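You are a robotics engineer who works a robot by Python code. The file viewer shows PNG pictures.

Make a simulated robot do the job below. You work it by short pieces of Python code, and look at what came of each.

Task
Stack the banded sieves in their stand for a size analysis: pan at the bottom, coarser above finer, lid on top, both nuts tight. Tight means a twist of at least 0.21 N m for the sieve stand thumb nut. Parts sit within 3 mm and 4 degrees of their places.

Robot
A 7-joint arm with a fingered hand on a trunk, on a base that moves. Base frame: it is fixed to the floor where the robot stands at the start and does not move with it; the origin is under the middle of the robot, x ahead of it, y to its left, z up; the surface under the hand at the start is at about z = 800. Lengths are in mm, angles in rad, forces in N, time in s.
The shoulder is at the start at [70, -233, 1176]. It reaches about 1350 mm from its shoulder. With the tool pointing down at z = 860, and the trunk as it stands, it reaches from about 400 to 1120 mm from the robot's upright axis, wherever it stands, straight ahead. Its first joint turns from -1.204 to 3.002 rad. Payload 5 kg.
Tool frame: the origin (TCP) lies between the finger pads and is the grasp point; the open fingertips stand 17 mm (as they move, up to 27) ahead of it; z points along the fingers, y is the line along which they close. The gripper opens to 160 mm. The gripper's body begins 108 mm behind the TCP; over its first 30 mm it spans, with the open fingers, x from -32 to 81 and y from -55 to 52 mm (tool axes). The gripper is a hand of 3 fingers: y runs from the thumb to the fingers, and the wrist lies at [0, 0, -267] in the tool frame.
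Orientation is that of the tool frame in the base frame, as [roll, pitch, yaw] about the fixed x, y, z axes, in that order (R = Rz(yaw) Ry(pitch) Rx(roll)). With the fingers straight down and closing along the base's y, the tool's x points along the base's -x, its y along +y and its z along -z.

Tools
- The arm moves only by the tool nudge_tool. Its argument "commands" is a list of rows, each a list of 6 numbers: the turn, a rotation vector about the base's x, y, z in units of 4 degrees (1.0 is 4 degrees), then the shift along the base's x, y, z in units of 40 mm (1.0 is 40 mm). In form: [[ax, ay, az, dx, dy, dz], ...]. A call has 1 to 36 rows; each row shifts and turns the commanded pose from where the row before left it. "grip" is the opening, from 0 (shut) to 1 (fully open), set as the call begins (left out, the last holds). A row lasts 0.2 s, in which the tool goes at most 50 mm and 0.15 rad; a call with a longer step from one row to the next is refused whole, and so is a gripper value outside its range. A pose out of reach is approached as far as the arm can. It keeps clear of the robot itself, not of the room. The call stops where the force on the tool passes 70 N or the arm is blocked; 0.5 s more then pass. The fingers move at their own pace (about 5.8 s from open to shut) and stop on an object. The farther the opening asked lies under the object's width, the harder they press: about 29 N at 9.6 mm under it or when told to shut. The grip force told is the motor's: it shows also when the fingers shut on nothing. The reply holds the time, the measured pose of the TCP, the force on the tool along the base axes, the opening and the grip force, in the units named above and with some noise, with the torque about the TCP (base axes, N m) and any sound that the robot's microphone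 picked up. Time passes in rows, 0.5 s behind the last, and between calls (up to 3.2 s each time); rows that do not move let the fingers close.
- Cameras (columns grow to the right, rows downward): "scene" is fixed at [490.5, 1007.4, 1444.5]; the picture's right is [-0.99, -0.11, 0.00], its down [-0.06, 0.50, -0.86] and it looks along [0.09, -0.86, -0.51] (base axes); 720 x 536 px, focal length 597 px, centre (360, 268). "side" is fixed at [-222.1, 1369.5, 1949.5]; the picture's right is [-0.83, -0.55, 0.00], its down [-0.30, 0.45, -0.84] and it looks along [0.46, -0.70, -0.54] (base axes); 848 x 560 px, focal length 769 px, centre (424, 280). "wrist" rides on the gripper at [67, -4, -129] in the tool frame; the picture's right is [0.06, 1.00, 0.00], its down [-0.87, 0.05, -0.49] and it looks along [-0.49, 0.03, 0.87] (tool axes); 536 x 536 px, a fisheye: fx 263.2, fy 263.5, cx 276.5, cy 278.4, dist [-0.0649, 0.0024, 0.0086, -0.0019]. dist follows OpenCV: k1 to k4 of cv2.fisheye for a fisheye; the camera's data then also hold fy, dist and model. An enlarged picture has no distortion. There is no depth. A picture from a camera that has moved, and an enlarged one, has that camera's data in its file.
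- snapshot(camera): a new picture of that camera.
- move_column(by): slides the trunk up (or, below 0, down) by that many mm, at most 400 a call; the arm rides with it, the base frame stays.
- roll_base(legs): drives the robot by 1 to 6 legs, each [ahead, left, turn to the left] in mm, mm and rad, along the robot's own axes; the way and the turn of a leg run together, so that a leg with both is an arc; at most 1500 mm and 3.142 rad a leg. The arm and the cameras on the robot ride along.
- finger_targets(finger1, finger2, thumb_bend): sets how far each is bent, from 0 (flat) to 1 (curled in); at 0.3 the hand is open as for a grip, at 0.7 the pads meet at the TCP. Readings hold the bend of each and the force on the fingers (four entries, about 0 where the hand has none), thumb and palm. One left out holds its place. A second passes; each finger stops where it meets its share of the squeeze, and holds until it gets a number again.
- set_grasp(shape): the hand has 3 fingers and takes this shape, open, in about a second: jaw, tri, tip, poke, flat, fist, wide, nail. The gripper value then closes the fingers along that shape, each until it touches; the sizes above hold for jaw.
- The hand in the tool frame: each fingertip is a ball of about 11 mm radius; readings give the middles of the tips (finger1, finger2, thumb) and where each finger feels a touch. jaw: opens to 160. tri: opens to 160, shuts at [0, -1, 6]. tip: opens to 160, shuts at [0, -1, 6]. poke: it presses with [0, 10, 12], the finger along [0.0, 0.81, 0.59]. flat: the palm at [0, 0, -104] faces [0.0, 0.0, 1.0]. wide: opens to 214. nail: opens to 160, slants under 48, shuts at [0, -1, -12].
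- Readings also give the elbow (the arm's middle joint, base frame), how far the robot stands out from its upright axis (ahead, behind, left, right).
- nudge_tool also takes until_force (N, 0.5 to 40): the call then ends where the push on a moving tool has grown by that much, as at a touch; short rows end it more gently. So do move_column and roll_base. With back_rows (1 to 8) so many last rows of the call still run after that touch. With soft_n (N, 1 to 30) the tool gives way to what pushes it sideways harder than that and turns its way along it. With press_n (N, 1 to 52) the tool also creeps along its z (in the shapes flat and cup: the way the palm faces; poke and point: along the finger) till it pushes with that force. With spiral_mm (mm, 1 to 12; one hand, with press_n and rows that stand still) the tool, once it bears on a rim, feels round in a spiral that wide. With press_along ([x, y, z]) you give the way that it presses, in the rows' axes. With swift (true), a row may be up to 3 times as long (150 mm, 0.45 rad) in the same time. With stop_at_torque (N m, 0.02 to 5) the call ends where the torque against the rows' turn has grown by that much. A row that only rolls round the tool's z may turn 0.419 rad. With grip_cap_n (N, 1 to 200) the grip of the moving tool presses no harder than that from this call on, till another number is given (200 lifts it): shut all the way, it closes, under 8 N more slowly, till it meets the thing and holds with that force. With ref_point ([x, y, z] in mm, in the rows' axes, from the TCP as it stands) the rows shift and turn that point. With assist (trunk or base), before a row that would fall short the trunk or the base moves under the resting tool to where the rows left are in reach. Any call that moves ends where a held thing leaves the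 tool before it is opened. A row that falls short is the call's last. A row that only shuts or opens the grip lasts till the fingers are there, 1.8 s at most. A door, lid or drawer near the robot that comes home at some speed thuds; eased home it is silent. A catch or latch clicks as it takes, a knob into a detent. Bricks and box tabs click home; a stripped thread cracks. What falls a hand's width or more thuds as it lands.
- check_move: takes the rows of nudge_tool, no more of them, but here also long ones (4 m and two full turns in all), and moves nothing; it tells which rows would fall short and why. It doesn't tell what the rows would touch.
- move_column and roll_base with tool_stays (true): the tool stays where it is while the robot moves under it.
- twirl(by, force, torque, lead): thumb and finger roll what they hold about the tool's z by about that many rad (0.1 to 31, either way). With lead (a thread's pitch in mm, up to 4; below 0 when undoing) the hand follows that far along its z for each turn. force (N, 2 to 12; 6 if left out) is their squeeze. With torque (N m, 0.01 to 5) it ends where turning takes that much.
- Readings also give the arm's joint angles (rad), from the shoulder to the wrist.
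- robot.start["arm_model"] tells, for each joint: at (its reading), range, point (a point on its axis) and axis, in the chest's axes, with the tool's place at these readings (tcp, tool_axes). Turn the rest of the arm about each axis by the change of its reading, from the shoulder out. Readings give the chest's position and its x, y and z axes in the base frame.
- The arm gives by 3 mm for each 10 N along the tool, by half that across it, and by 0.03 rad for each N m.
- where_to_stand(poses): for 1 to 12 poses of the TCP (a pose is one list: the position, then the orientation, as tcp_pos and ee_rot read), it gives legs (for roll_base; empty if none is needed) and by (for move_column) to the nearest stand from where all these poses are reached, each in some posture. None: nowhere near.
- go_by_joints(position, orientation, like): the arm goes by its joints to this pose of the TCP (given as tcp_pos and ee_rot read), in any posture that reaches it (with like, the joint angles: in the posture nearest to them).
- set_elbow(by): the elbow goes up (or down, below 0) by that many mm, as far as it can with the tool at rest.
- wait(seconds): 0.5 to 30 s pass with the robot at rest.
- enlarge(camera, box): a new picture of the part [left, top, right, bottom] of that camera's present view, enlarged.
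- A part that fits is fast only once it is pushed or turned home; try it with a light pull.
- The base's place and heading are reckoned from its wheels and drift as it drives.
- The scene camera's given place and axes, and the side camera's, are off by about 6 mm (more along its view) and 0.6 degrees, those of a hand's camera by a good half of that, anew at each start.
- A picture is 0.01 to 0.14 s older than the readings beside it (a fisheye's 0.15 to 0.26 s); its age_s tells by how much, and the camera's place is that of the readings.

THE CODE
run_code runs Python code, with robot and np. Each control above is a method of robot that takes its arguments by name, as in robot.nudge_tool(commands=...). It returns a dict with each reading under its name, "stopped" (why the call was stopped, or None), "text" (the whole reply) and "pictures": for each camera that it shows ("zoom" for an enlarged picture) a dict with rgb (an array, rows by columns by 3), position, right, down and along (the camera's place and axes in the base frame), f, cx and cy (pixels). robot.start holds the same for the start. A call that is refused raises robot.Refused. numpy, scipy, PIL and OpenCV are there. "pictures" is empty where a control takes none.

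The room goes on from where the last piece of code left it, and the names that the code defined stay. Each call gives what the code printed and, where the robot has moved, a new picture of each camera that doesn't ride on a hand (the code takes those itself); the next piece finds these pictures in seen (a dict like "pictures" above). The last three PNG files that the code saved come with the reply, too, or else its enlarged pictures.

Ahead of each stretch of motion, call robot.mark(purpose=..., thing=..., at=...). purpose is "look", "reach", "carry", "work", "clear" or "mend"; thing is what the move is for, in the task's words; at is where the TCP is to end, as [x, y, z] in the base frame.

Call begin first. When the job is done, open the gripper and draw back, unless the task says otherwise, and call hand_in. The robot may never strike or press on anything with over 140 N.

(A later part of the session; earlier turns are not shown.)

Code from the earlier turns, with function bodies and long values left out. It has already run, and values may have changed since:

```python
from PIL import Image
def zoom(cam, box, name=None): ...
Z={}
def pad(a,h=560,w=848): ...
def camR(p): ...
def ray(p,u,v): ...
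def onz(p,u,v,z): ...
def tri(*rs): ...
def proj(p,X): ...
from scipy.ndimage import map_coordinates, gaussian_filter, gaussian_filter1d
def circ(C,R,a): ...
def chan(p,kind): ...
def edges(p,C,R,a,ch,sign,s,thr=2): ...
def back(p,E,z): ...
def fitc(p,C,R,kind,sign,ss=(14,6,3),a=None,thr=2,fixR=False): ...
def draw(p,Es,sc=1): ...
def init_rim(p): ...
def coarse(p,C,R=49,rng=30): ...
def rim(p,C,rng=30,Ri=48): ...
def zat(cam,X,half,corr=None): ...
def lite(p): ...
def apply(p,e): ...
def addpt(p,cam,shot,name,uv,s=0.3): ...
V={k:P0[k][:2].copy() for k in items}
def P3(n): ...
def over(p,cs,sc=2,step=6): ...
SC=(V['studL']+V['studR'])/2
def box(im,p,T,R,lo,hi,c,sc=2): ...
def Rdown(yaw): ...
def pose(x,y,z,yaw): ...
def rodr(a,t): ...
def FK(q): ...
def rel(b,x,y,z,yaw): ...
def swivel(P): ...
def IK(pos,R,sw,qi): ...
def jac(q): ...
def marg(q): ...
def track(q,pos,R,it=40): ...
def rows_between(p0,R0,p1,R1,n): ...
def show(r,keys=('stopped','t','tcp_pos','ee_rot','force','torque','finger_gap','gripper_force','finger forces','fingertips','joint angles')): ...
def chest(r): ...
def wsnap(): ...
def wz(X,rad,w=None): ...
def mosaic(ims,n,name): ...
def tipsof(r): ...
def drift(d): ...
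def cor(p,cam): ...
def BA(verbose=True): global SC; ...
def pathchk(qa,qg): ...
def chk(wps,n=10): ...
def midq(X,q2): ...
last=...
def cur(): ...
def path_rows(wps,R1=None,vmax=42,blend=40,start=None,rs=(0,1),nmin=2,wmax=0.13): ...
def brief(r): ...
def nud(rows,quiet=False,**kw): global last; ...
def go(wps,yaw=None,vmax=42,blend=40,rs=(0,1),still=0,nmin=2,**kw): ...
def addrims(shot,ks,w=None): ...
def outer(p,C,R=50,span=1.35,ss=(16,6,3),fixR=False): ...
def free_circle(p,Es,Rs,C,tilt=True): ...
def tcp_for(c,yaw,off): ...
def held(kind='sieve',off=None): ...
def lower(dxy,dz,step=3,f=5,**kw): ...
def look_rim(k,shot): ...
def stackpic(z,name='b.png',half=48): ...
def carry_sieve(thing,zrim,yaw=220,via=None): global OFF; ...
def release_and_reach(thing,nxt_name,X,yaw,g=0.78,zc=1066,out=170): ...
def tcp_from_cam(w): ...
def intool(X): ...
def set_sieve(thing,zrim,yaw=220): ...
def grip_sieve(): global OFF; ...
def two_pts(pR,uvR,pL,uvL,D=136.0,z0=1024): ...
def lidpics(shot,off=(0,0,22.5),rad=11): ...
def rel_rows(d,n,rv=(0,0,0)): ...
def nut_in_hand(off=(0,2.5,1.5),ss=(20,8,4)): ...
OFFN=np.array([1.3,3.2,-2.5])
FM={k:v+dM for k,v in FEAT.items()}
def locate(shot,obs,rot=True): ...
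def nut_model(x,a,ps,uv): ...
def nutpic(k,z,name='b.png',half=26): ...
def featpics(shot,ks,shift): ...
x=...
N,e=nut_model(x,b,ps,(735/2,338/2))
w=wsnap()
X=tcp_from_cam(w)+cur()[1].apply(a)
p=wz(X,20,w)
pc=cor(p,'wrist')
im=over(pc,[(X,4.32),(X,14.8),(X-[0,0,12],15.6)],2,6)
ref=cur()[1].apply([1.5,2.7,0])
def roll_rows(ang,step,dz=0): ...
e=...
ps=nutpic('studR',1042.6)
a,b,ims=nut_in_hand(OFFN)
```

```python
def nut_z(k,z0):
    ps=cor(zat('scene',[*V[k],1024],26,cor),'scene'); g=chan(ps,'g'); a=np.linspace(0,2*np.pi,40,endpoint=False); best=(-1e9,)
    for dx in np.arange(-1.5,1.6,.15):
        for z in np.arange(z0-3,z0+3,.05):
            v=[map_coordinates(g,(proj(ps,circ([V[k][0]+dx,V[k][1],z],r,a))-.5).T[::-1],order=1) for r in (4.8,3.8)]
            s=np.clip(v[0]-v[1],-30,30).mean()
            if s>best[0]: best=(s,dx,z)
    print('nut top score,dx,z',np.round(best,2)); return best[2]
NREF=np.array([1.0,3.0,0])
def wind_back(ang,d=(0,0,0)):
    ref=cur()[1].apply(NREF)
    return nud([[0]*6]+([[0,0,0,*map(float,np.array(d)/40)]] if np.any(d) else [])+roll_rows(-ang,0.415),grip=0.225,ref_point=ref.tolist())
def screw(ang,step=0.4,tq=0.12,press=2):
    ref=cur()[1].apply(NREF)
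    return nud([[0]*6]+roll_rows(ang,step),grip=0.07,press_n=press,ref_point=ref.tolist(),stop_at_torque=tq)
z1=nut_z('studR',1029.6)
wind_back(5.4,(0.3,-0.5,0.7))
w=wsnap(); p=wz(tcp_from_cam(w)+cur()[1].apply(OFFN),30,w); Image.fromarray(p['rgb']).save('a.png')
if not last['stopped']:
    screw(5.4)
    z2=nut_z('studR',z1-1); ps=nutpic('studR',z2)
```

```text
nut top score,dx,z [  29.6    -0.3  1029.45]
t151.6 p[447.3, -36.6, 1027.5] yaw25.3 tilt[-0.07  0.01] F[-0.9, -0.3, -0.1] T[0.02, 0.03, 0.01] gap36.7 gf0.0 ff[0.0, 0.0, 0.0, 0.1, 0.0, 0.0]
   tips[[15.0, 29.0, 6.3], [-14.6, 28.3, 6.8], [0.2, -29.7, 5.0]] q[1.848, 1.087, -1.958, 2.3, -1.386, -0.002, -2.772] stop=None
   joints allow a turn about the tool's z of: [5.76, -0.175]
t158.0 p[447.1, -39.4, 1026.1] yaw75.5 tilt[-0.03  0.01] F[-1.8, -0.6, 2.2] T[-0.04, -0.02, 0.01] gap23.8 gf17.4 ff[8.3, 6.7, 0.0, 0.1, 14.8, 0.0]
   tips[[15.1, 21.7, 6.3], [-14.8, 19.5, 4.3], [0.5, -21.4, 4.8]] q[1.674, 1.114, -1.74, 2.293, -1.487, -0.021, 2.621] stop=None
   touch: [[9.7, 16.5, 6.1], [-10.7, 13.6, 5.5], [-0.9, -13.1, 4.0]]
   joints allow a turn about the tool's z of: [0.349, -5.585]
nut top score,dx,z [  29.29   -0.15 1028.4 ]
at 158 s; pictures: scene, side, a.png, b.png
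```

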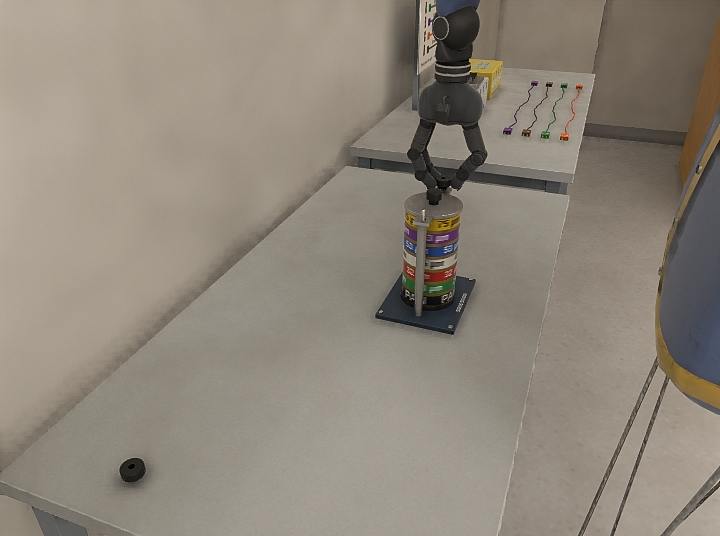

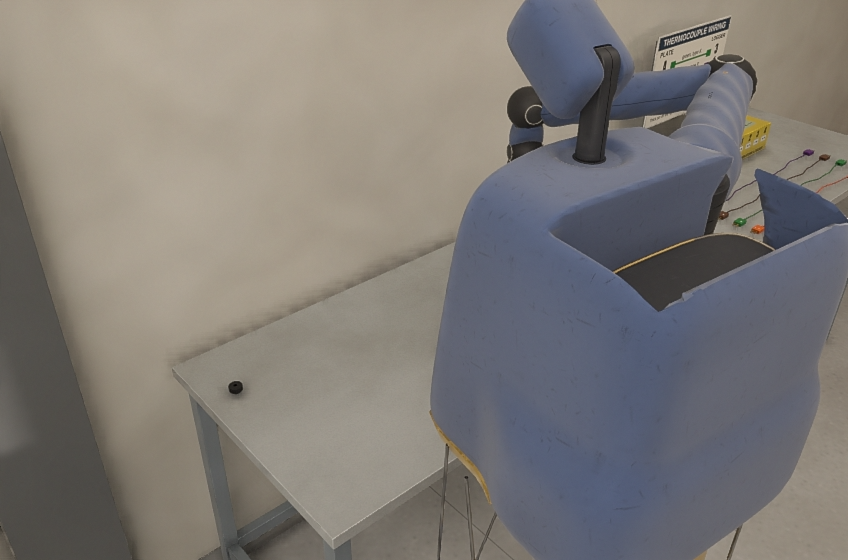

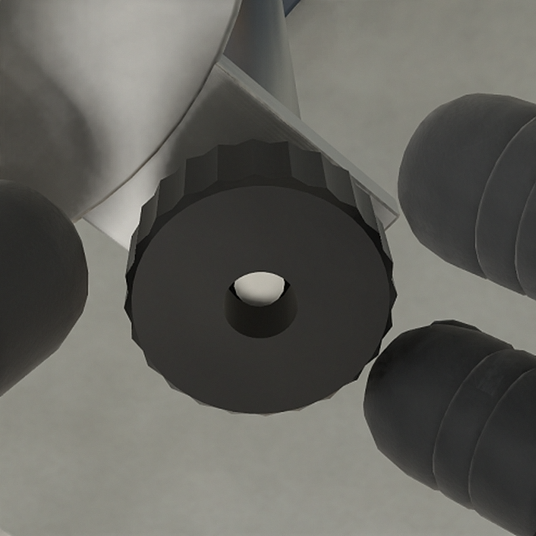

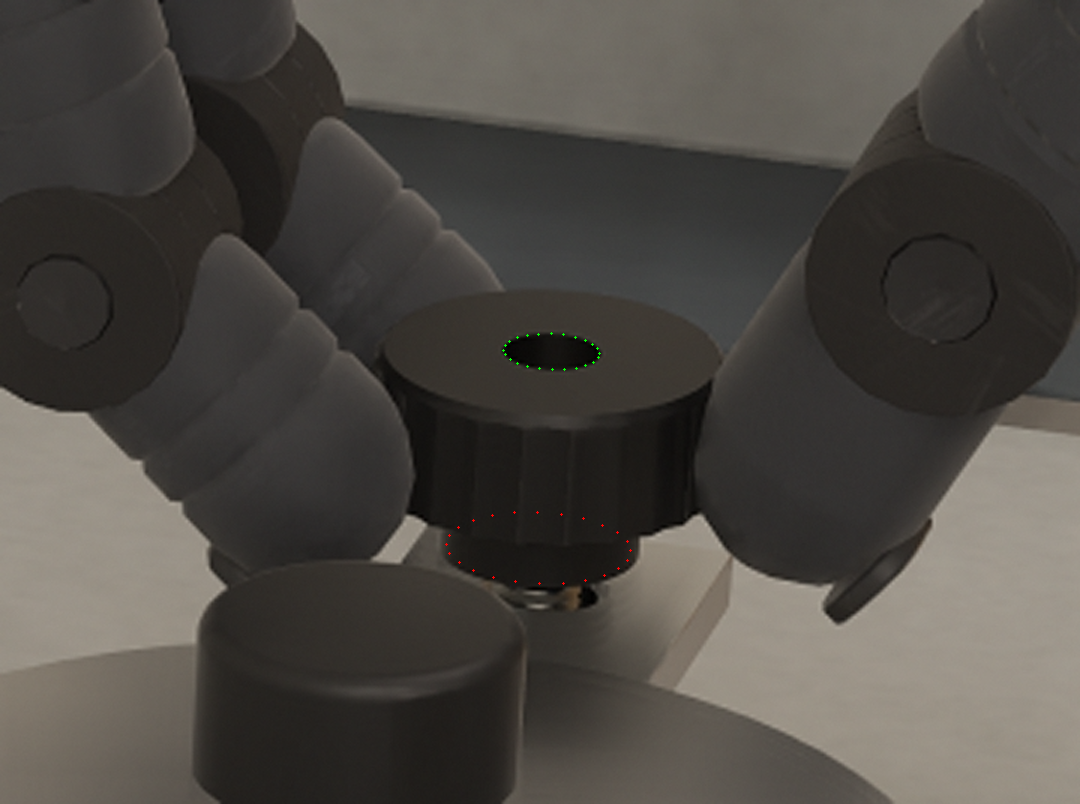

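```python
zz=z2
for i in range(3):
    wind_back(5.4,(0,0,max(0.8,min(2.0,1027.6-last['tcp_pos'][2]))))
    if last['stopped']: break
    screw(5.4); zz=nut_z('studR',zz-1)
    if last['stopped'] or np.linalg.norm(last['force'][:2])>7: break
ps=nutpic('studR',zz)
```

```text
t162.5 p[447.5, -36.7, 1026.9] yaw25.2 tilt[0.09 0.08] F[0.0, 0.2, 0.0] T[0.0, 0.01, -0.04] gap37.3 gf0.1 ff[0.1, 0.0, 0.1, 0.1, 0.1, 0.1]
   tips[[15.2, 28.1, 5.8], [-15.3, 28.6, 5.9], [-0.2, -29.3, 3.4]] q[1.761, 1.101, -1.848, 2.295, -1.436, -0.01, -2.779] stop=None
   joints allow a turn about the tool's z of: [5.76, -0.175]
t168.9 p[445.9, -39.2, 1025.0] yaw75.2 tilt[0.09 0.21] F[0.1, 0.9, 1.5] T[0.01, -0.03, 0.03] gap22.8 gf18.0 ff[10.6, 6.4, 0.0, 0.0, 16.9, 0.1]
   tips[[15.0, 22.0, 6.1], [-14.6, 19.9, 4.7], [-0.2, -22.2, 4.3]] q[1.669, 1.117, -1.735, 2.292, -1.485, -0.023, 2.62] stop=None
   touch: [[9.6, 16.5, 6.4], [-8.2, 15.5, 5.0], [2.4, -12.9, 3.6]]
   joints allow a turn about the tool's z of: [0.349, -5.585]
nut top score,dx,z [  29.12   -0.   1027.3 ]
t173.8 p[447.4, -37.6, 1026.9] yaw25.2 tilt[-0.22  0.19] F[-0.4, -0.2, -0.8] T[-0.03, -0.04, -0.01] gap36.2 gf0.1 ff[0.0, 0.1, 0.1, 0.0, 0.1, 0.0]
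   tips[[15.7, 28.9, 6.3], [-15.2, 27.8, 7.2], [-1.1, -30.6, 4.7]] q[1.758, 1.103, -1.847, 2.295, -1.436, -0.009, -2.779] stop=None
   joints allow a turn about the tool's z of: [5.76, -0.175]
t180.1 p[446.6, -40.3, 1023.9] yaw75.5 tilt[0.19 0.13] F[1.4, -0.3, 2.4] T[0.03, -0.03, 0.02] gap22.7 gf18.1 ff[10.1, 7.1, 0.1, 0.1, 14.9, 0.0]
   tips[[14.8, 21.8, 6.0], [-15.4, 20.4, 5.8], [0.7, -22.6, 4.2]] q[1.665, 1.117, -1.735, 2.293, -1.485, -0.028, 2.618] stop=None
   touch: [[10.5, 15.0, 6.2], [-9.5, 14.4, 6.2], [0.6, -13.2, 4.4]]
   joints allow a turn about the tool's z of: [0.349, -5.585]
nut top score,dx,z [  25.44   -0.   1026.25]
t184.7 p[447.6, -36.9, 1026.4] yaw25.0 tilt[-0.14  0.16] F[0.0, 0.3, -0.4] T[0.0, -0.01, 0.0] gap35.4 gf0.0 ff[0.1, 0.0, 0.0, 0.1, 0.1, 0.0]
   tips[[15.0, 29.7, 5.6], [-14.5, 28.7, 6.6], [0.4, -29.4, 4.9]] q[1.761, 1.103, -1.85, 2.293, -1.435, -0.01, -2.779] stop=None
   joints allow a turn about the tool's z of: [5.76, -0.175]
t191.1 p[446.8, -38.2, 1023.2] yaw75.3 tilt[0.24 0.11] F[-2.1, 3.6, 1.6] T[0.03, 0.0, 0.03] gap22.7 gf17.4 ff[11.7, 5.4, 0.0, 0.1, 17.7, 0.1]
   tips[[14.6, 22.4, 6.0], [-14.6, 20.6, 4.6], [0.3, -22.1, 4.7]] q[1.663, 1.117, -1.731, 2.292, -1.485, -0.026, 2.621] stop=None
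   touch: [[12.4, 17.0, 7.7], [-9.6, 13.7, 5.8], [-0.8, -12.7, 4.2]]
   joints allow a turn about the tool's z of: [0.349, -5.585]
nut top score,dx,z [  13.     -0.   1025.25]
at 191 s; pictures: scene, side, b.png
```

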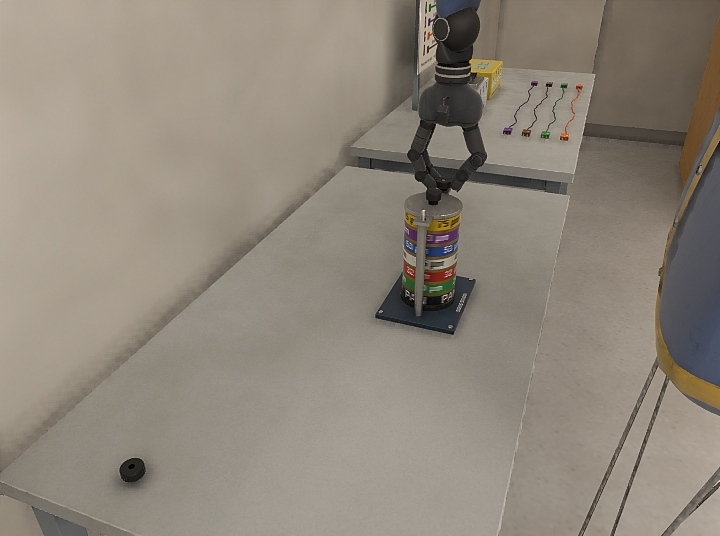

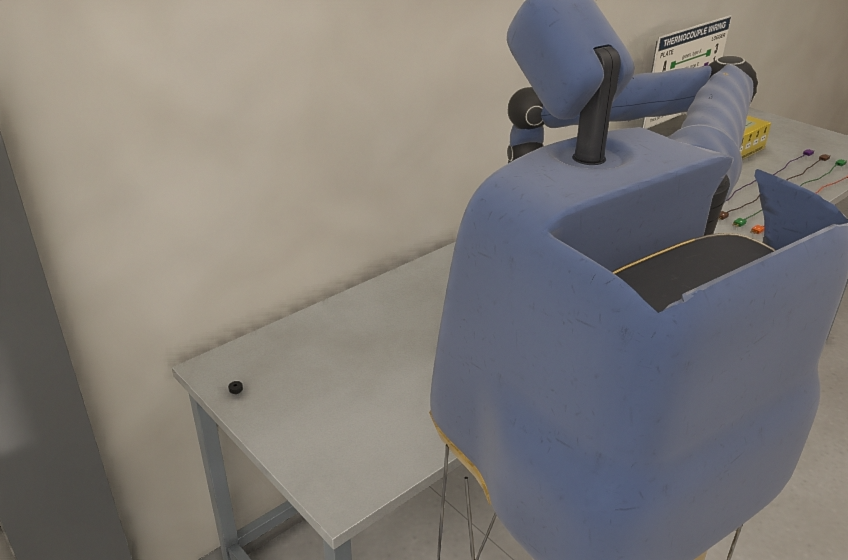

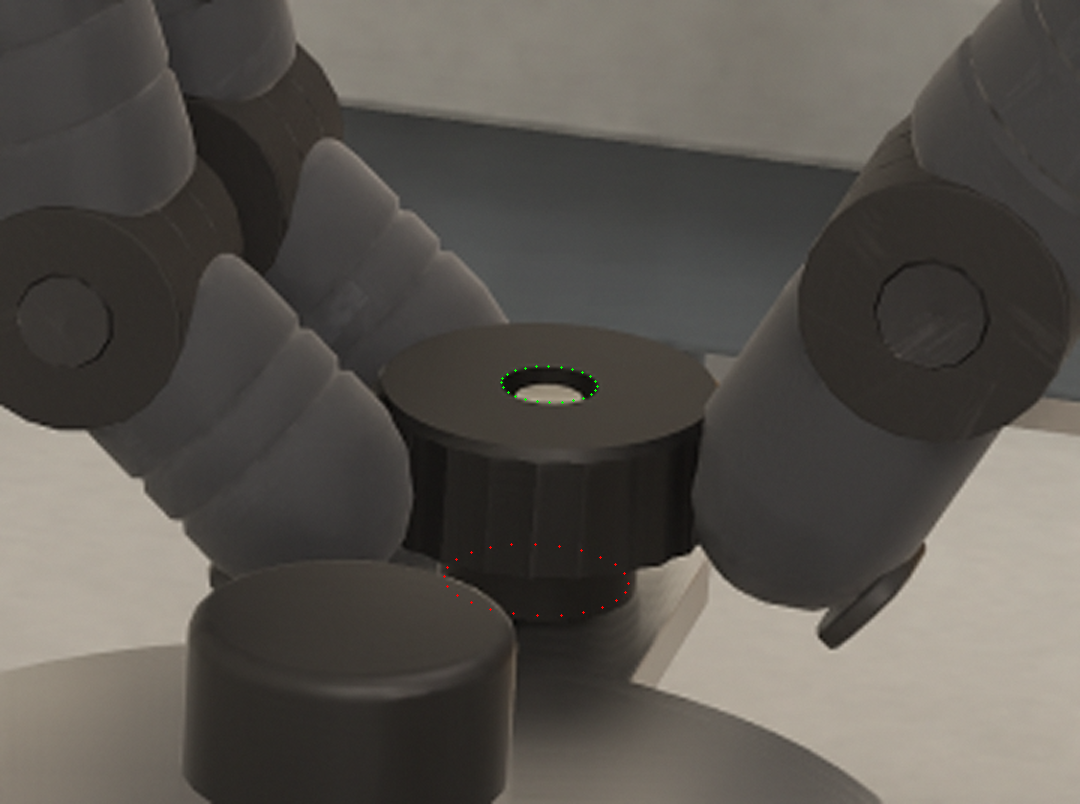

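```python
ps=cor(zat('scene',[*SC,1010],48,cor),'scene')
Image.fromarray(np.hstack([over(q,[([*SC,1005.4],52),([*V['studL'],1005.4],5.7)],1.3,6) for q in (Z['scene','lidon'],ps)])).save('a.png')
w=wsnap(); t=tcp_from_cam(w); sh=np.array([2.0,-1,0])
ims=[w['rgb']]
for k,X,rad in (('lid',np.r_[SC,1005.4]-sh,60),('earL',np.r_[V['studL'],1010]-sh,18),('nut',np.r_[V['studR'],1015]-sh,34)):
    Z['w20',k]=p=wz(X,rad,w); ims.append(p['rgb'])
mosaic(ims,2,'b.png')
ps=cor(zat('scene',[*SC,915],90,cor),'scene'); Image.fromarray(ps['rgb']).resize((1440,1072)).save('c.png')
```

```text
at 191 s; pictures: a.png, b.png, c.png
```

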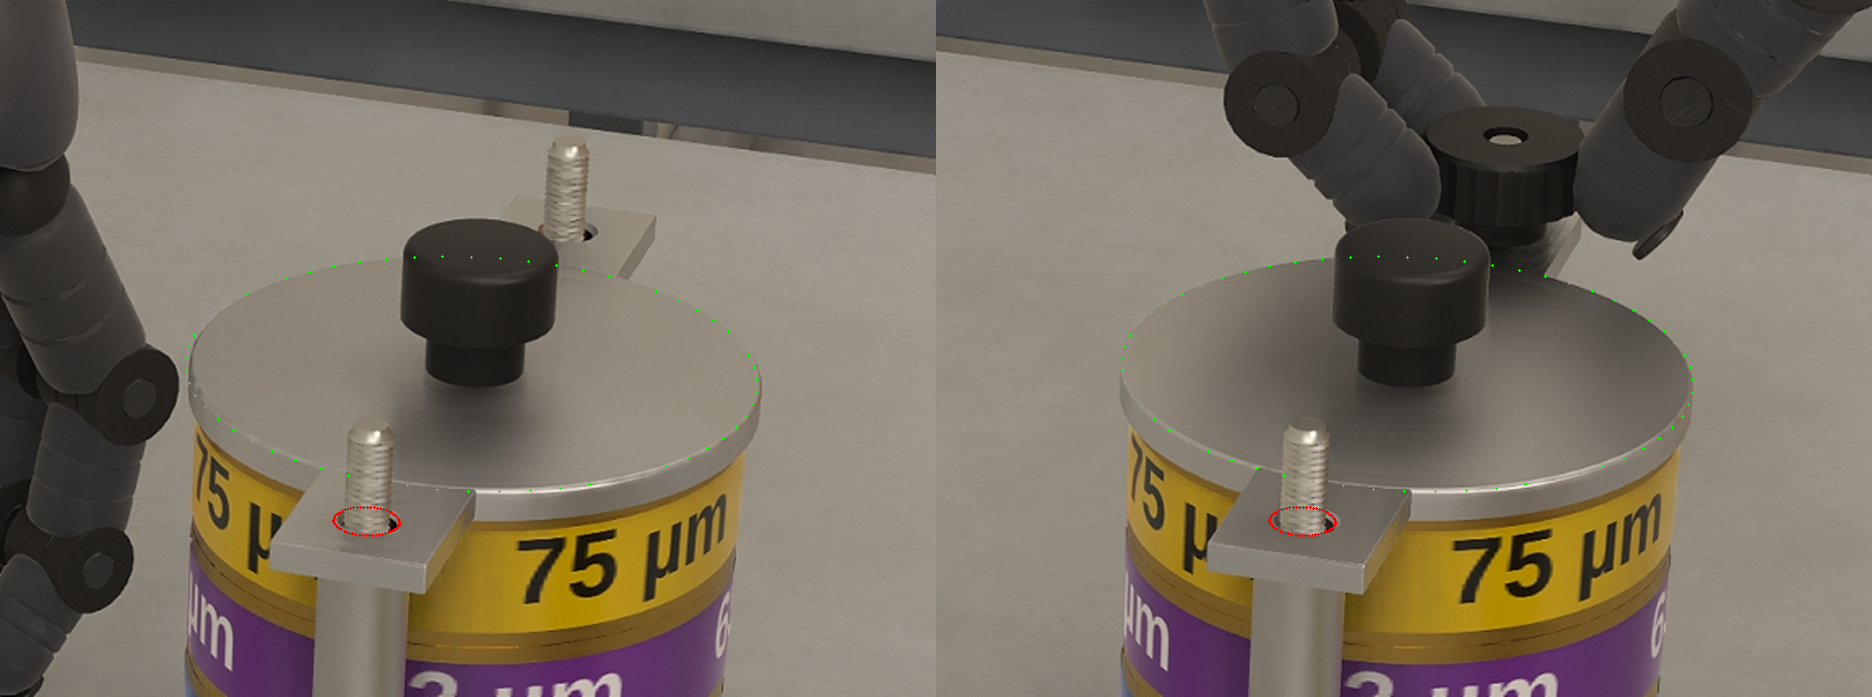

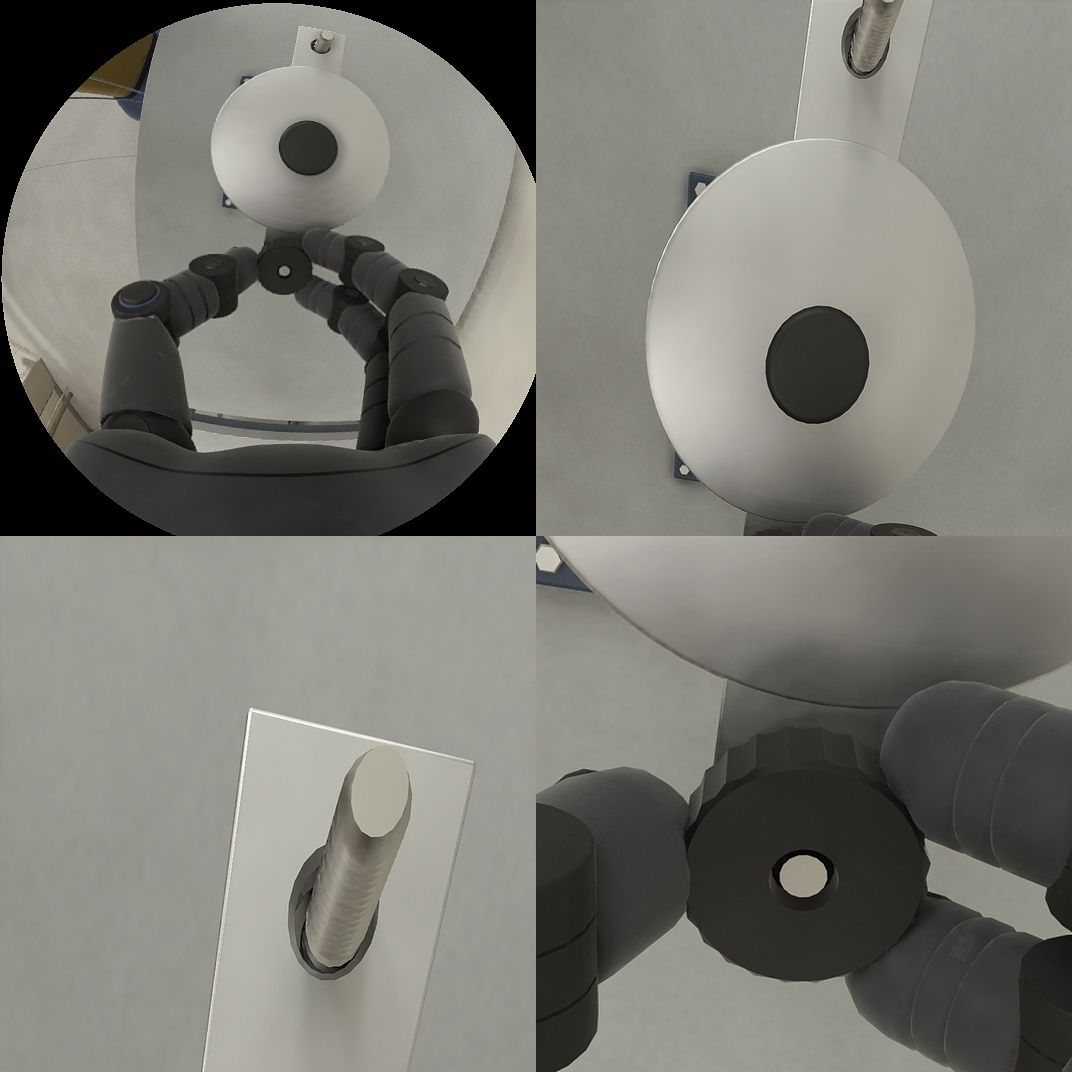

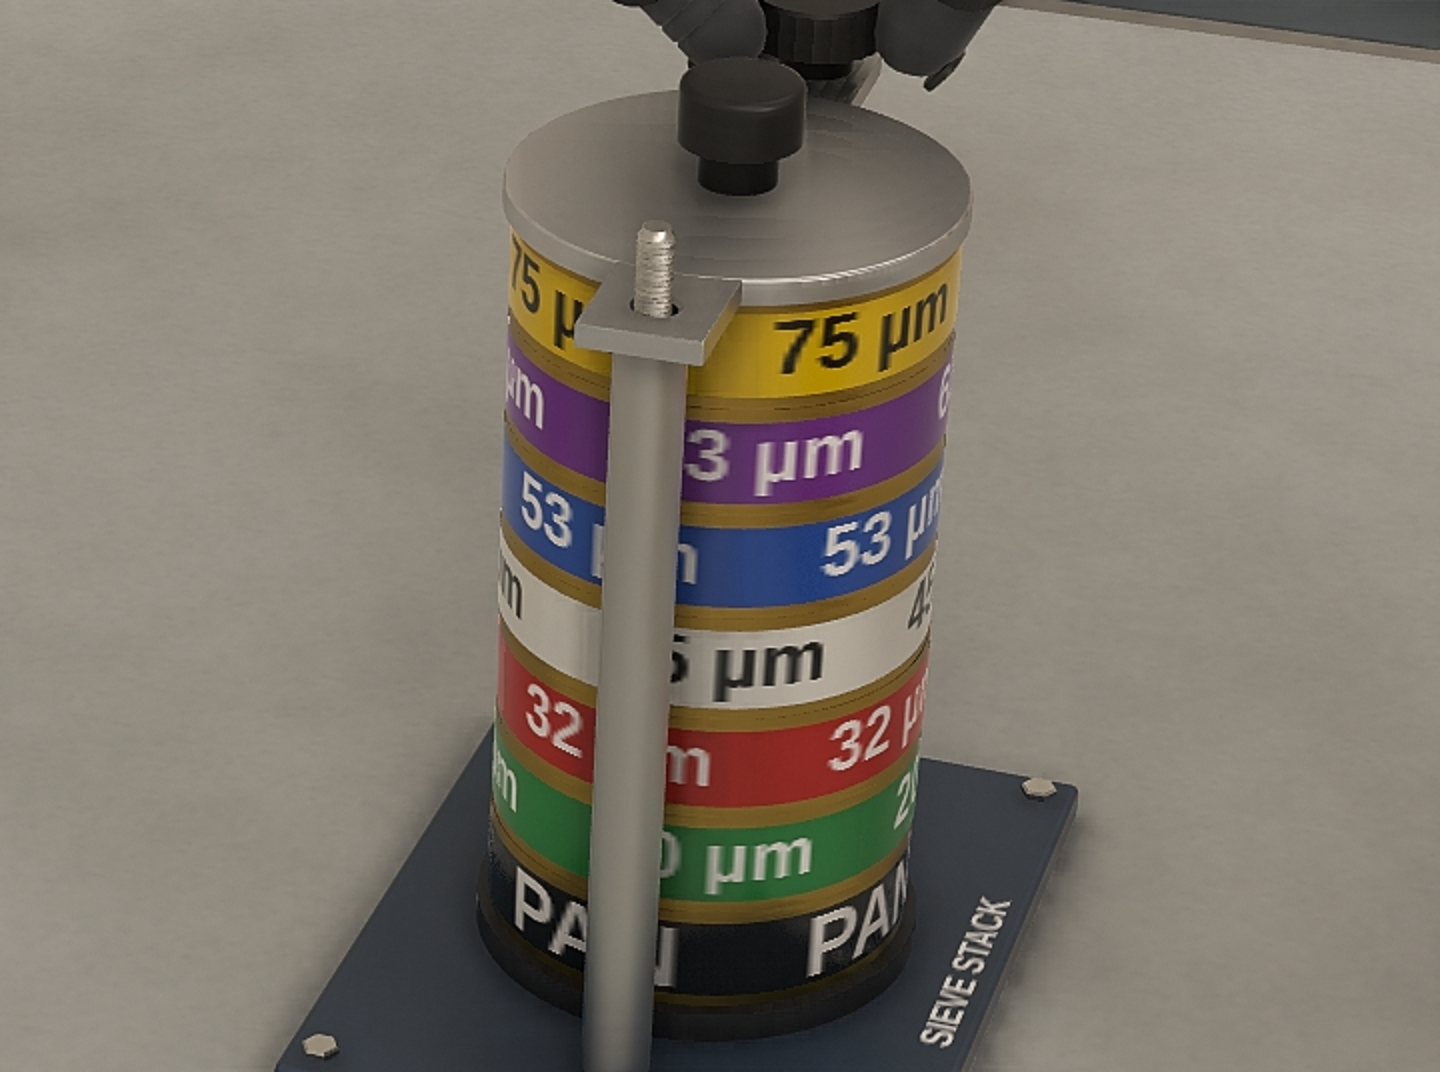

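```python
def screw2(ang,step,tq,dz=0,close=True,still=0):
    ref=cur()[1].apply(NREF)
    return nud(([[0]*6] if close else [])+roll_rows(ang,step,dz)+[[0]*6]*still,grip=0.07,ref_point=ref.tolist(),stop_at_torque=tq)
wind_back(5.4,(-0.2,0.3,3.5))
if not last['stopped']:
    try: screw2(5.4,0.2,0.16,-0.8)
    except robot.Refused as e:
        print(e); screw2(5.1,0.148,0.16,-0.8)
ps=nutpic('studR',1024.4)
```

```text
t195.7 p[447.4, -36.6, 1027.3] yaw25.1 tilt[-0.09 -0.08] F[-0.3, -0.1, -0.5] T[0.01, -0.02, -0.01] gap35.8 gf0.1 ff[0.0, 0.0, 0.1, 0.1, 0.1, 0.0]
   tips[[15.4, 27.7, 6.3], [-15.2, 29.0, 6.1], [0.6, -29.4, 4.6]] q[1.765, 1.101, -1.852, 2.297, -1.436, -0.01, -2.775] stop=None
   joints allow a turn about the tool's z of: [5.76, -0.175]
t201.2 p[447.3, -40.7, 1024.7] yaw148.7 tilt[-0.02  0.19] F[-1.0, 2.1, -0.7] T[-0.04, 0.0, 0.04] gap22.5 gf17.9 ff[10.9, 9.0, 0.0, 0.1, 15.0, 0.1]
   tips[[15.0, 21.8, 5.9], [-15.2, 21.4, 5.9], [-0.2, -20.8, 4.2]] q[1.929, 1.077, -2.068, 2.29, -1.326, 0.007, 1.339] stop=stopped in row 23: the torque grew by the amount asked; the commanded pose is now the measured one
   touch: [[9.9, 14.8, 6.2], [-11.0, 15.4, 6.1], [0.2, -12.7, 3.9]]
   joints allow a turn about the tool's z of: [1.571, -4.189]
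   stopped in row 23: the torque grew by the amount asked; the commanded pose is now the measured one
at 201 s; pictures: scene, side, b.png
```

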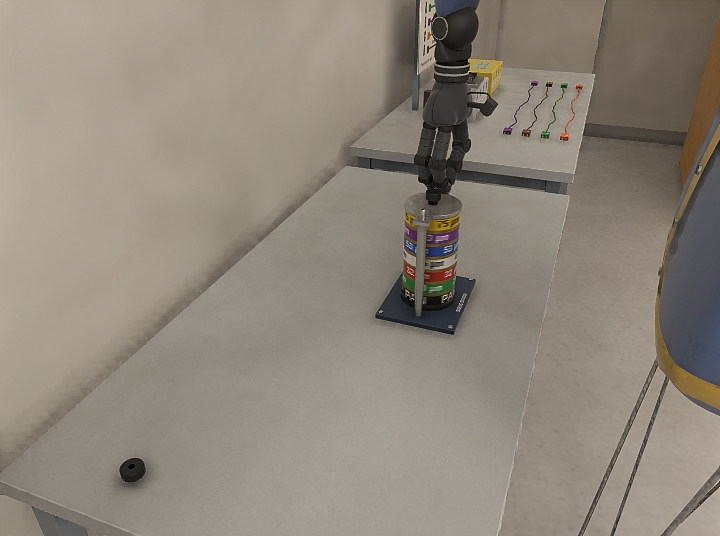

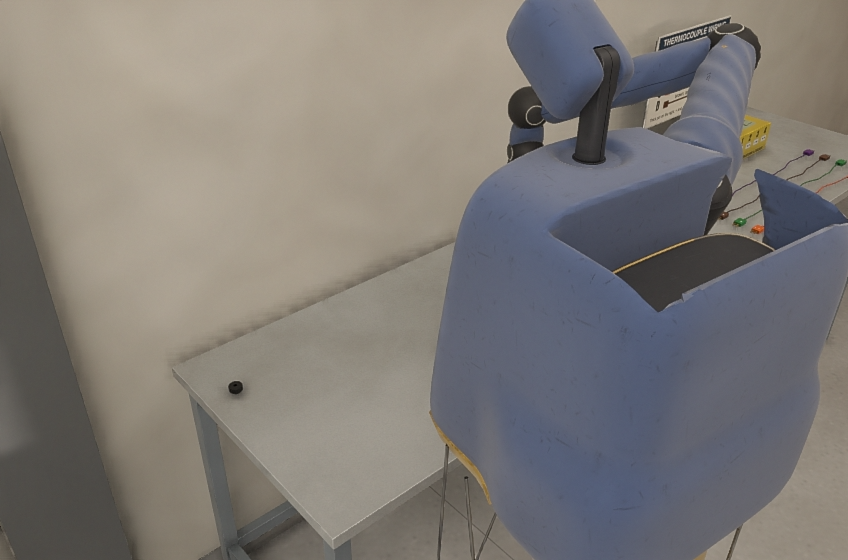

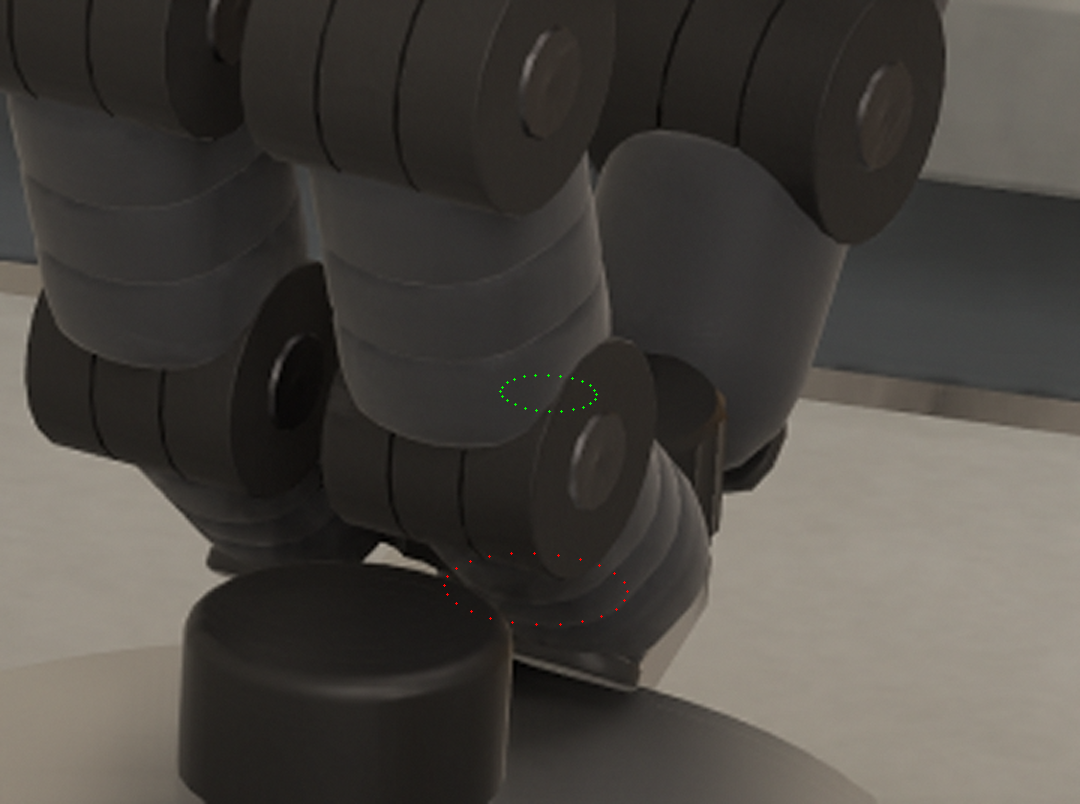

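```python
def nutzoom():
    w=wsnap(); p=zoom('wrist',[240,222,330,312]); return (255*(p['rgb']/255.)**0.6).astype(np.uint8)
i0=nutzoom()
screw2(0.9,0.035,0.28,0.4,close=False)
i1=nutzoom(); mosaic([i0,i1],2,'a.png'); ps=nutpic('studR',1024.4)
```

```text
t203.2 p[447.0, -40.3, 1024.3] yaw141.6 tilt[0.1 0.4] F[-0.4, 2.1, 0.9] T[0.02, 0.03, 0.26] gap22.7 gf18.1 ff[12.0, 7.9, 0.0, 0.1, 15.7, 0.1]
   tips[[14.5, 20.6, 5.8], [-14.7, 22.6, 5.6], [-0.2, -20.8, 4.2]] q[1.92, 1.082, -2.058, 2.292, -1.33, 0.005, 1.463] stop=stopped in row 5: the torque grew by the amount asked; the commanded pose is now the measured one
   touch: [[11.1, 13.6, 5.7], [-11.2, 14.7, 6.0], [0.2, -11.7, 3.8]]
   joints allow a turn about the tool's z of: [1.571, -4.363]
   stopped in row 5: the torque grew by the amount asked; the commanded pose is now the measured one
at 203 s; pictures: scene, side, a.png, b.png
```

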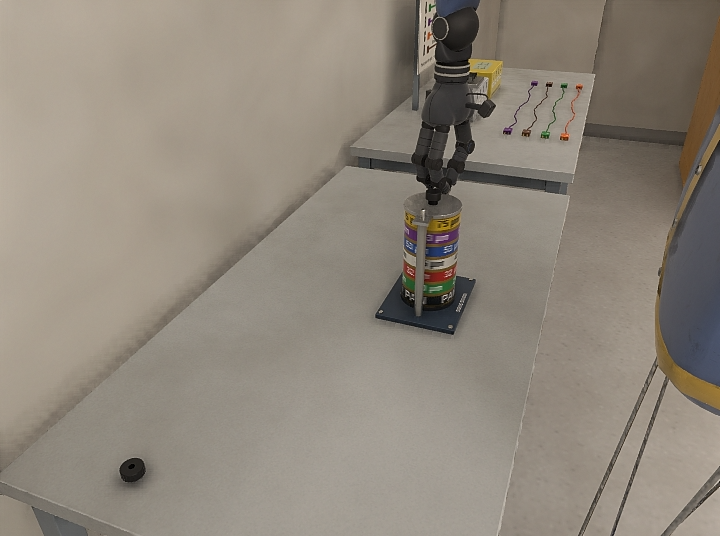

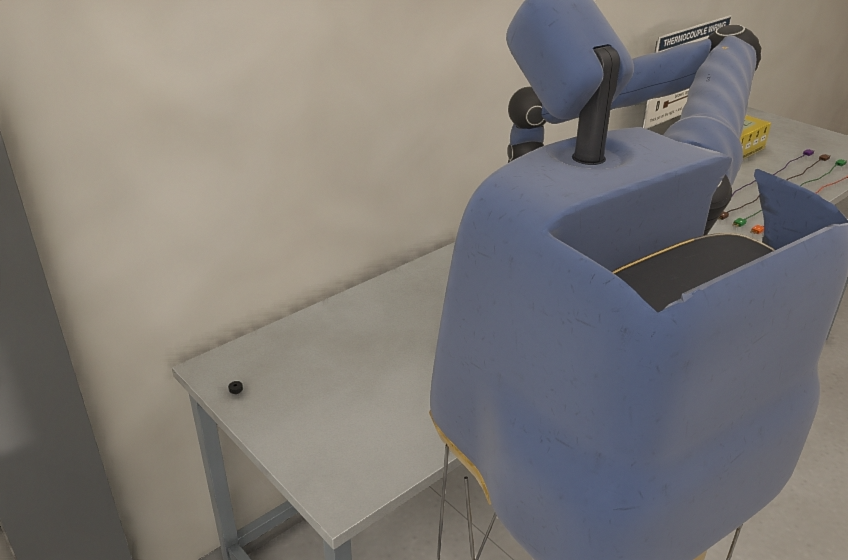

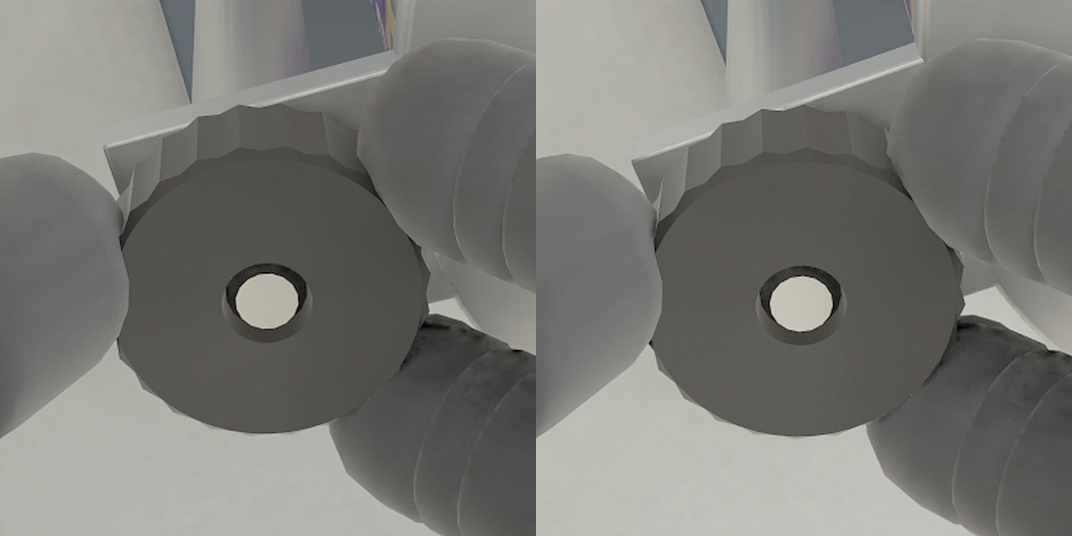

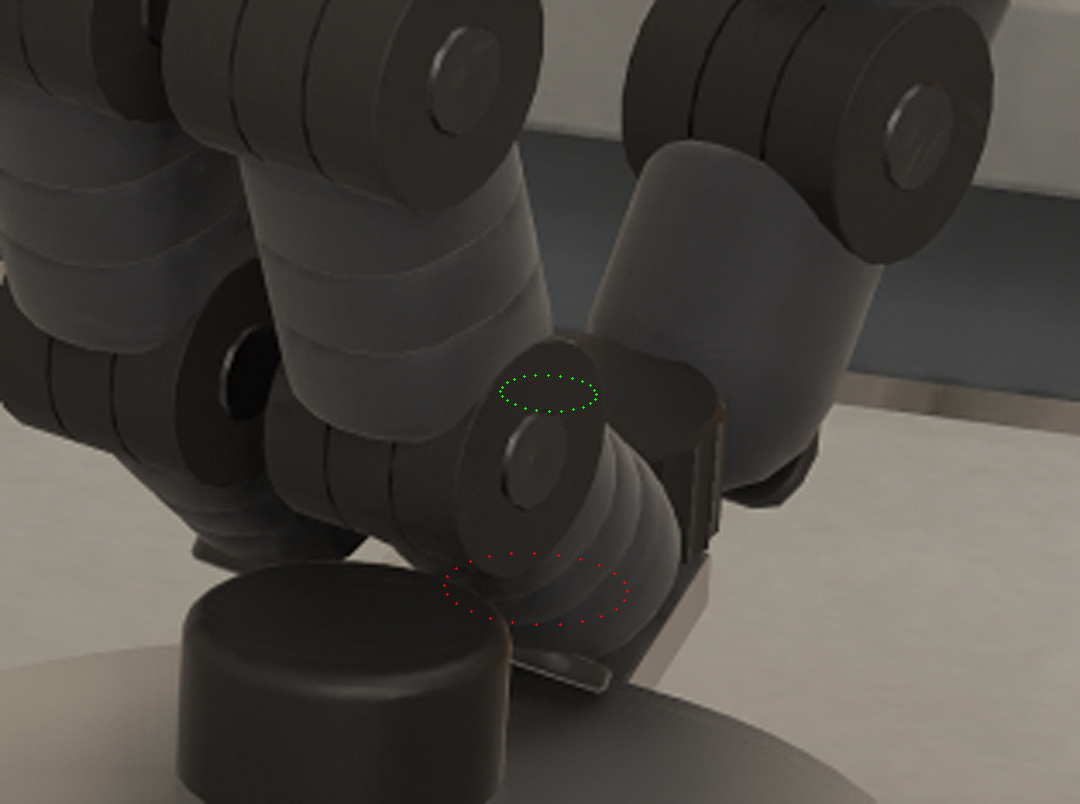

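```python
p0=cur()[0]; X=np.array([*(V['nutA']+[1,1]),850]); u=(X-p0)[:2];u/=np.linalg.norm(u)
t=chk([([*p0[:2],1062],Rdown(142)),([*(p0[:2]+u*250),1058],Rdown(200)),(X,Rdown(270)),(X-[0,0,34],Rdown(270)),([*(p0[:2]+u*250),1062],Rdown(360)),([*V['studL'],1062],Rdown(403)),([*V['studL'],1025],Rdown(403))],5); print(t)
if t.startswith('every'):
    robot.mark(purpose='clear',thing='thumb nut',at=[*p0[:2].tolist(),1060])
    nud([[0]*6]+path_rows([[*p0[:2],1060]]),grip=0.225)
    robot.mark(purpose='reach',thing='thumb nut',at=[*X[:2].tolist(),820])
    go([[*(p0[:2]+u*250),1062],[*(X[:2]-u*6),X[2]+45],X],270,blend=[60,30],vmax=40,grip=0.33,rs=(0,.95))
    w=wsnap(); Z['w21','nut']=p=wz(P3('nutA'),22,w); pc=cor(p,'wrist')
    a,b,ims=nut_in_hand(intool(P3('nutA'))); mosaic(ims,2,'a.png')
    ps=cor(zat('scene',[*SC,1010],48,cor),'scene'); Z['scene','nutRon']=ps; Image.fromarray(over(ps,[([*SC,1005.4],52),([*V['studL'],1005.4],5.7)],1.5,6)).save('b.png')
```

```text
every row is in reach
t205.1 p[447.8, -40.8, 1060.4] yaw141.1 tilt[0.23 0.37] F[0.5, -0.1, -0.3] T[0.03, 0.0, 0.01] gap36.2 gf0.1 ff[0.1, 0.1, 0.0, 0.0, 0.0, 0.1]
   tips[[15.6, 27.9, 5.9], [-14.9, 28.9, 5.8], [0.3, -29.8, 4.7]] q[2.035, 1.073, -2.11, 2.306, -1.33, 0.075, 1.484] stop=None
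   joints allow a turn about the tool's z of: [1.396, -4.363]
t210.4 p[856.9, 501.5, 851.3] yaw270.2 tilt[ 0.44 -0.06] F[0.2, 0.2, 1.0] T[0.02, 0.01, 0.01] gap53.2 gf0.1 ff[0.0, 0.1, 0.0, 0.0, 0.1, 0.0]
   tips[[15.5, 37.2, 6.3], [-15.1, 37.2, 6.0], [-0.5, -38.1, 5.4]] q[1.607, -0.241, -2.1, 1.234, -1.066, 0.192, -0.433] stop=None
   joints allow a turn about the tool's z of: [3.665, -1.745]
nut at given z [ 3.27  0.16 31.93] R 4.38 120 by size [ 4.14  0.08 29.73]
at 210 s; pictures: scene, side, a.png, b.png
```

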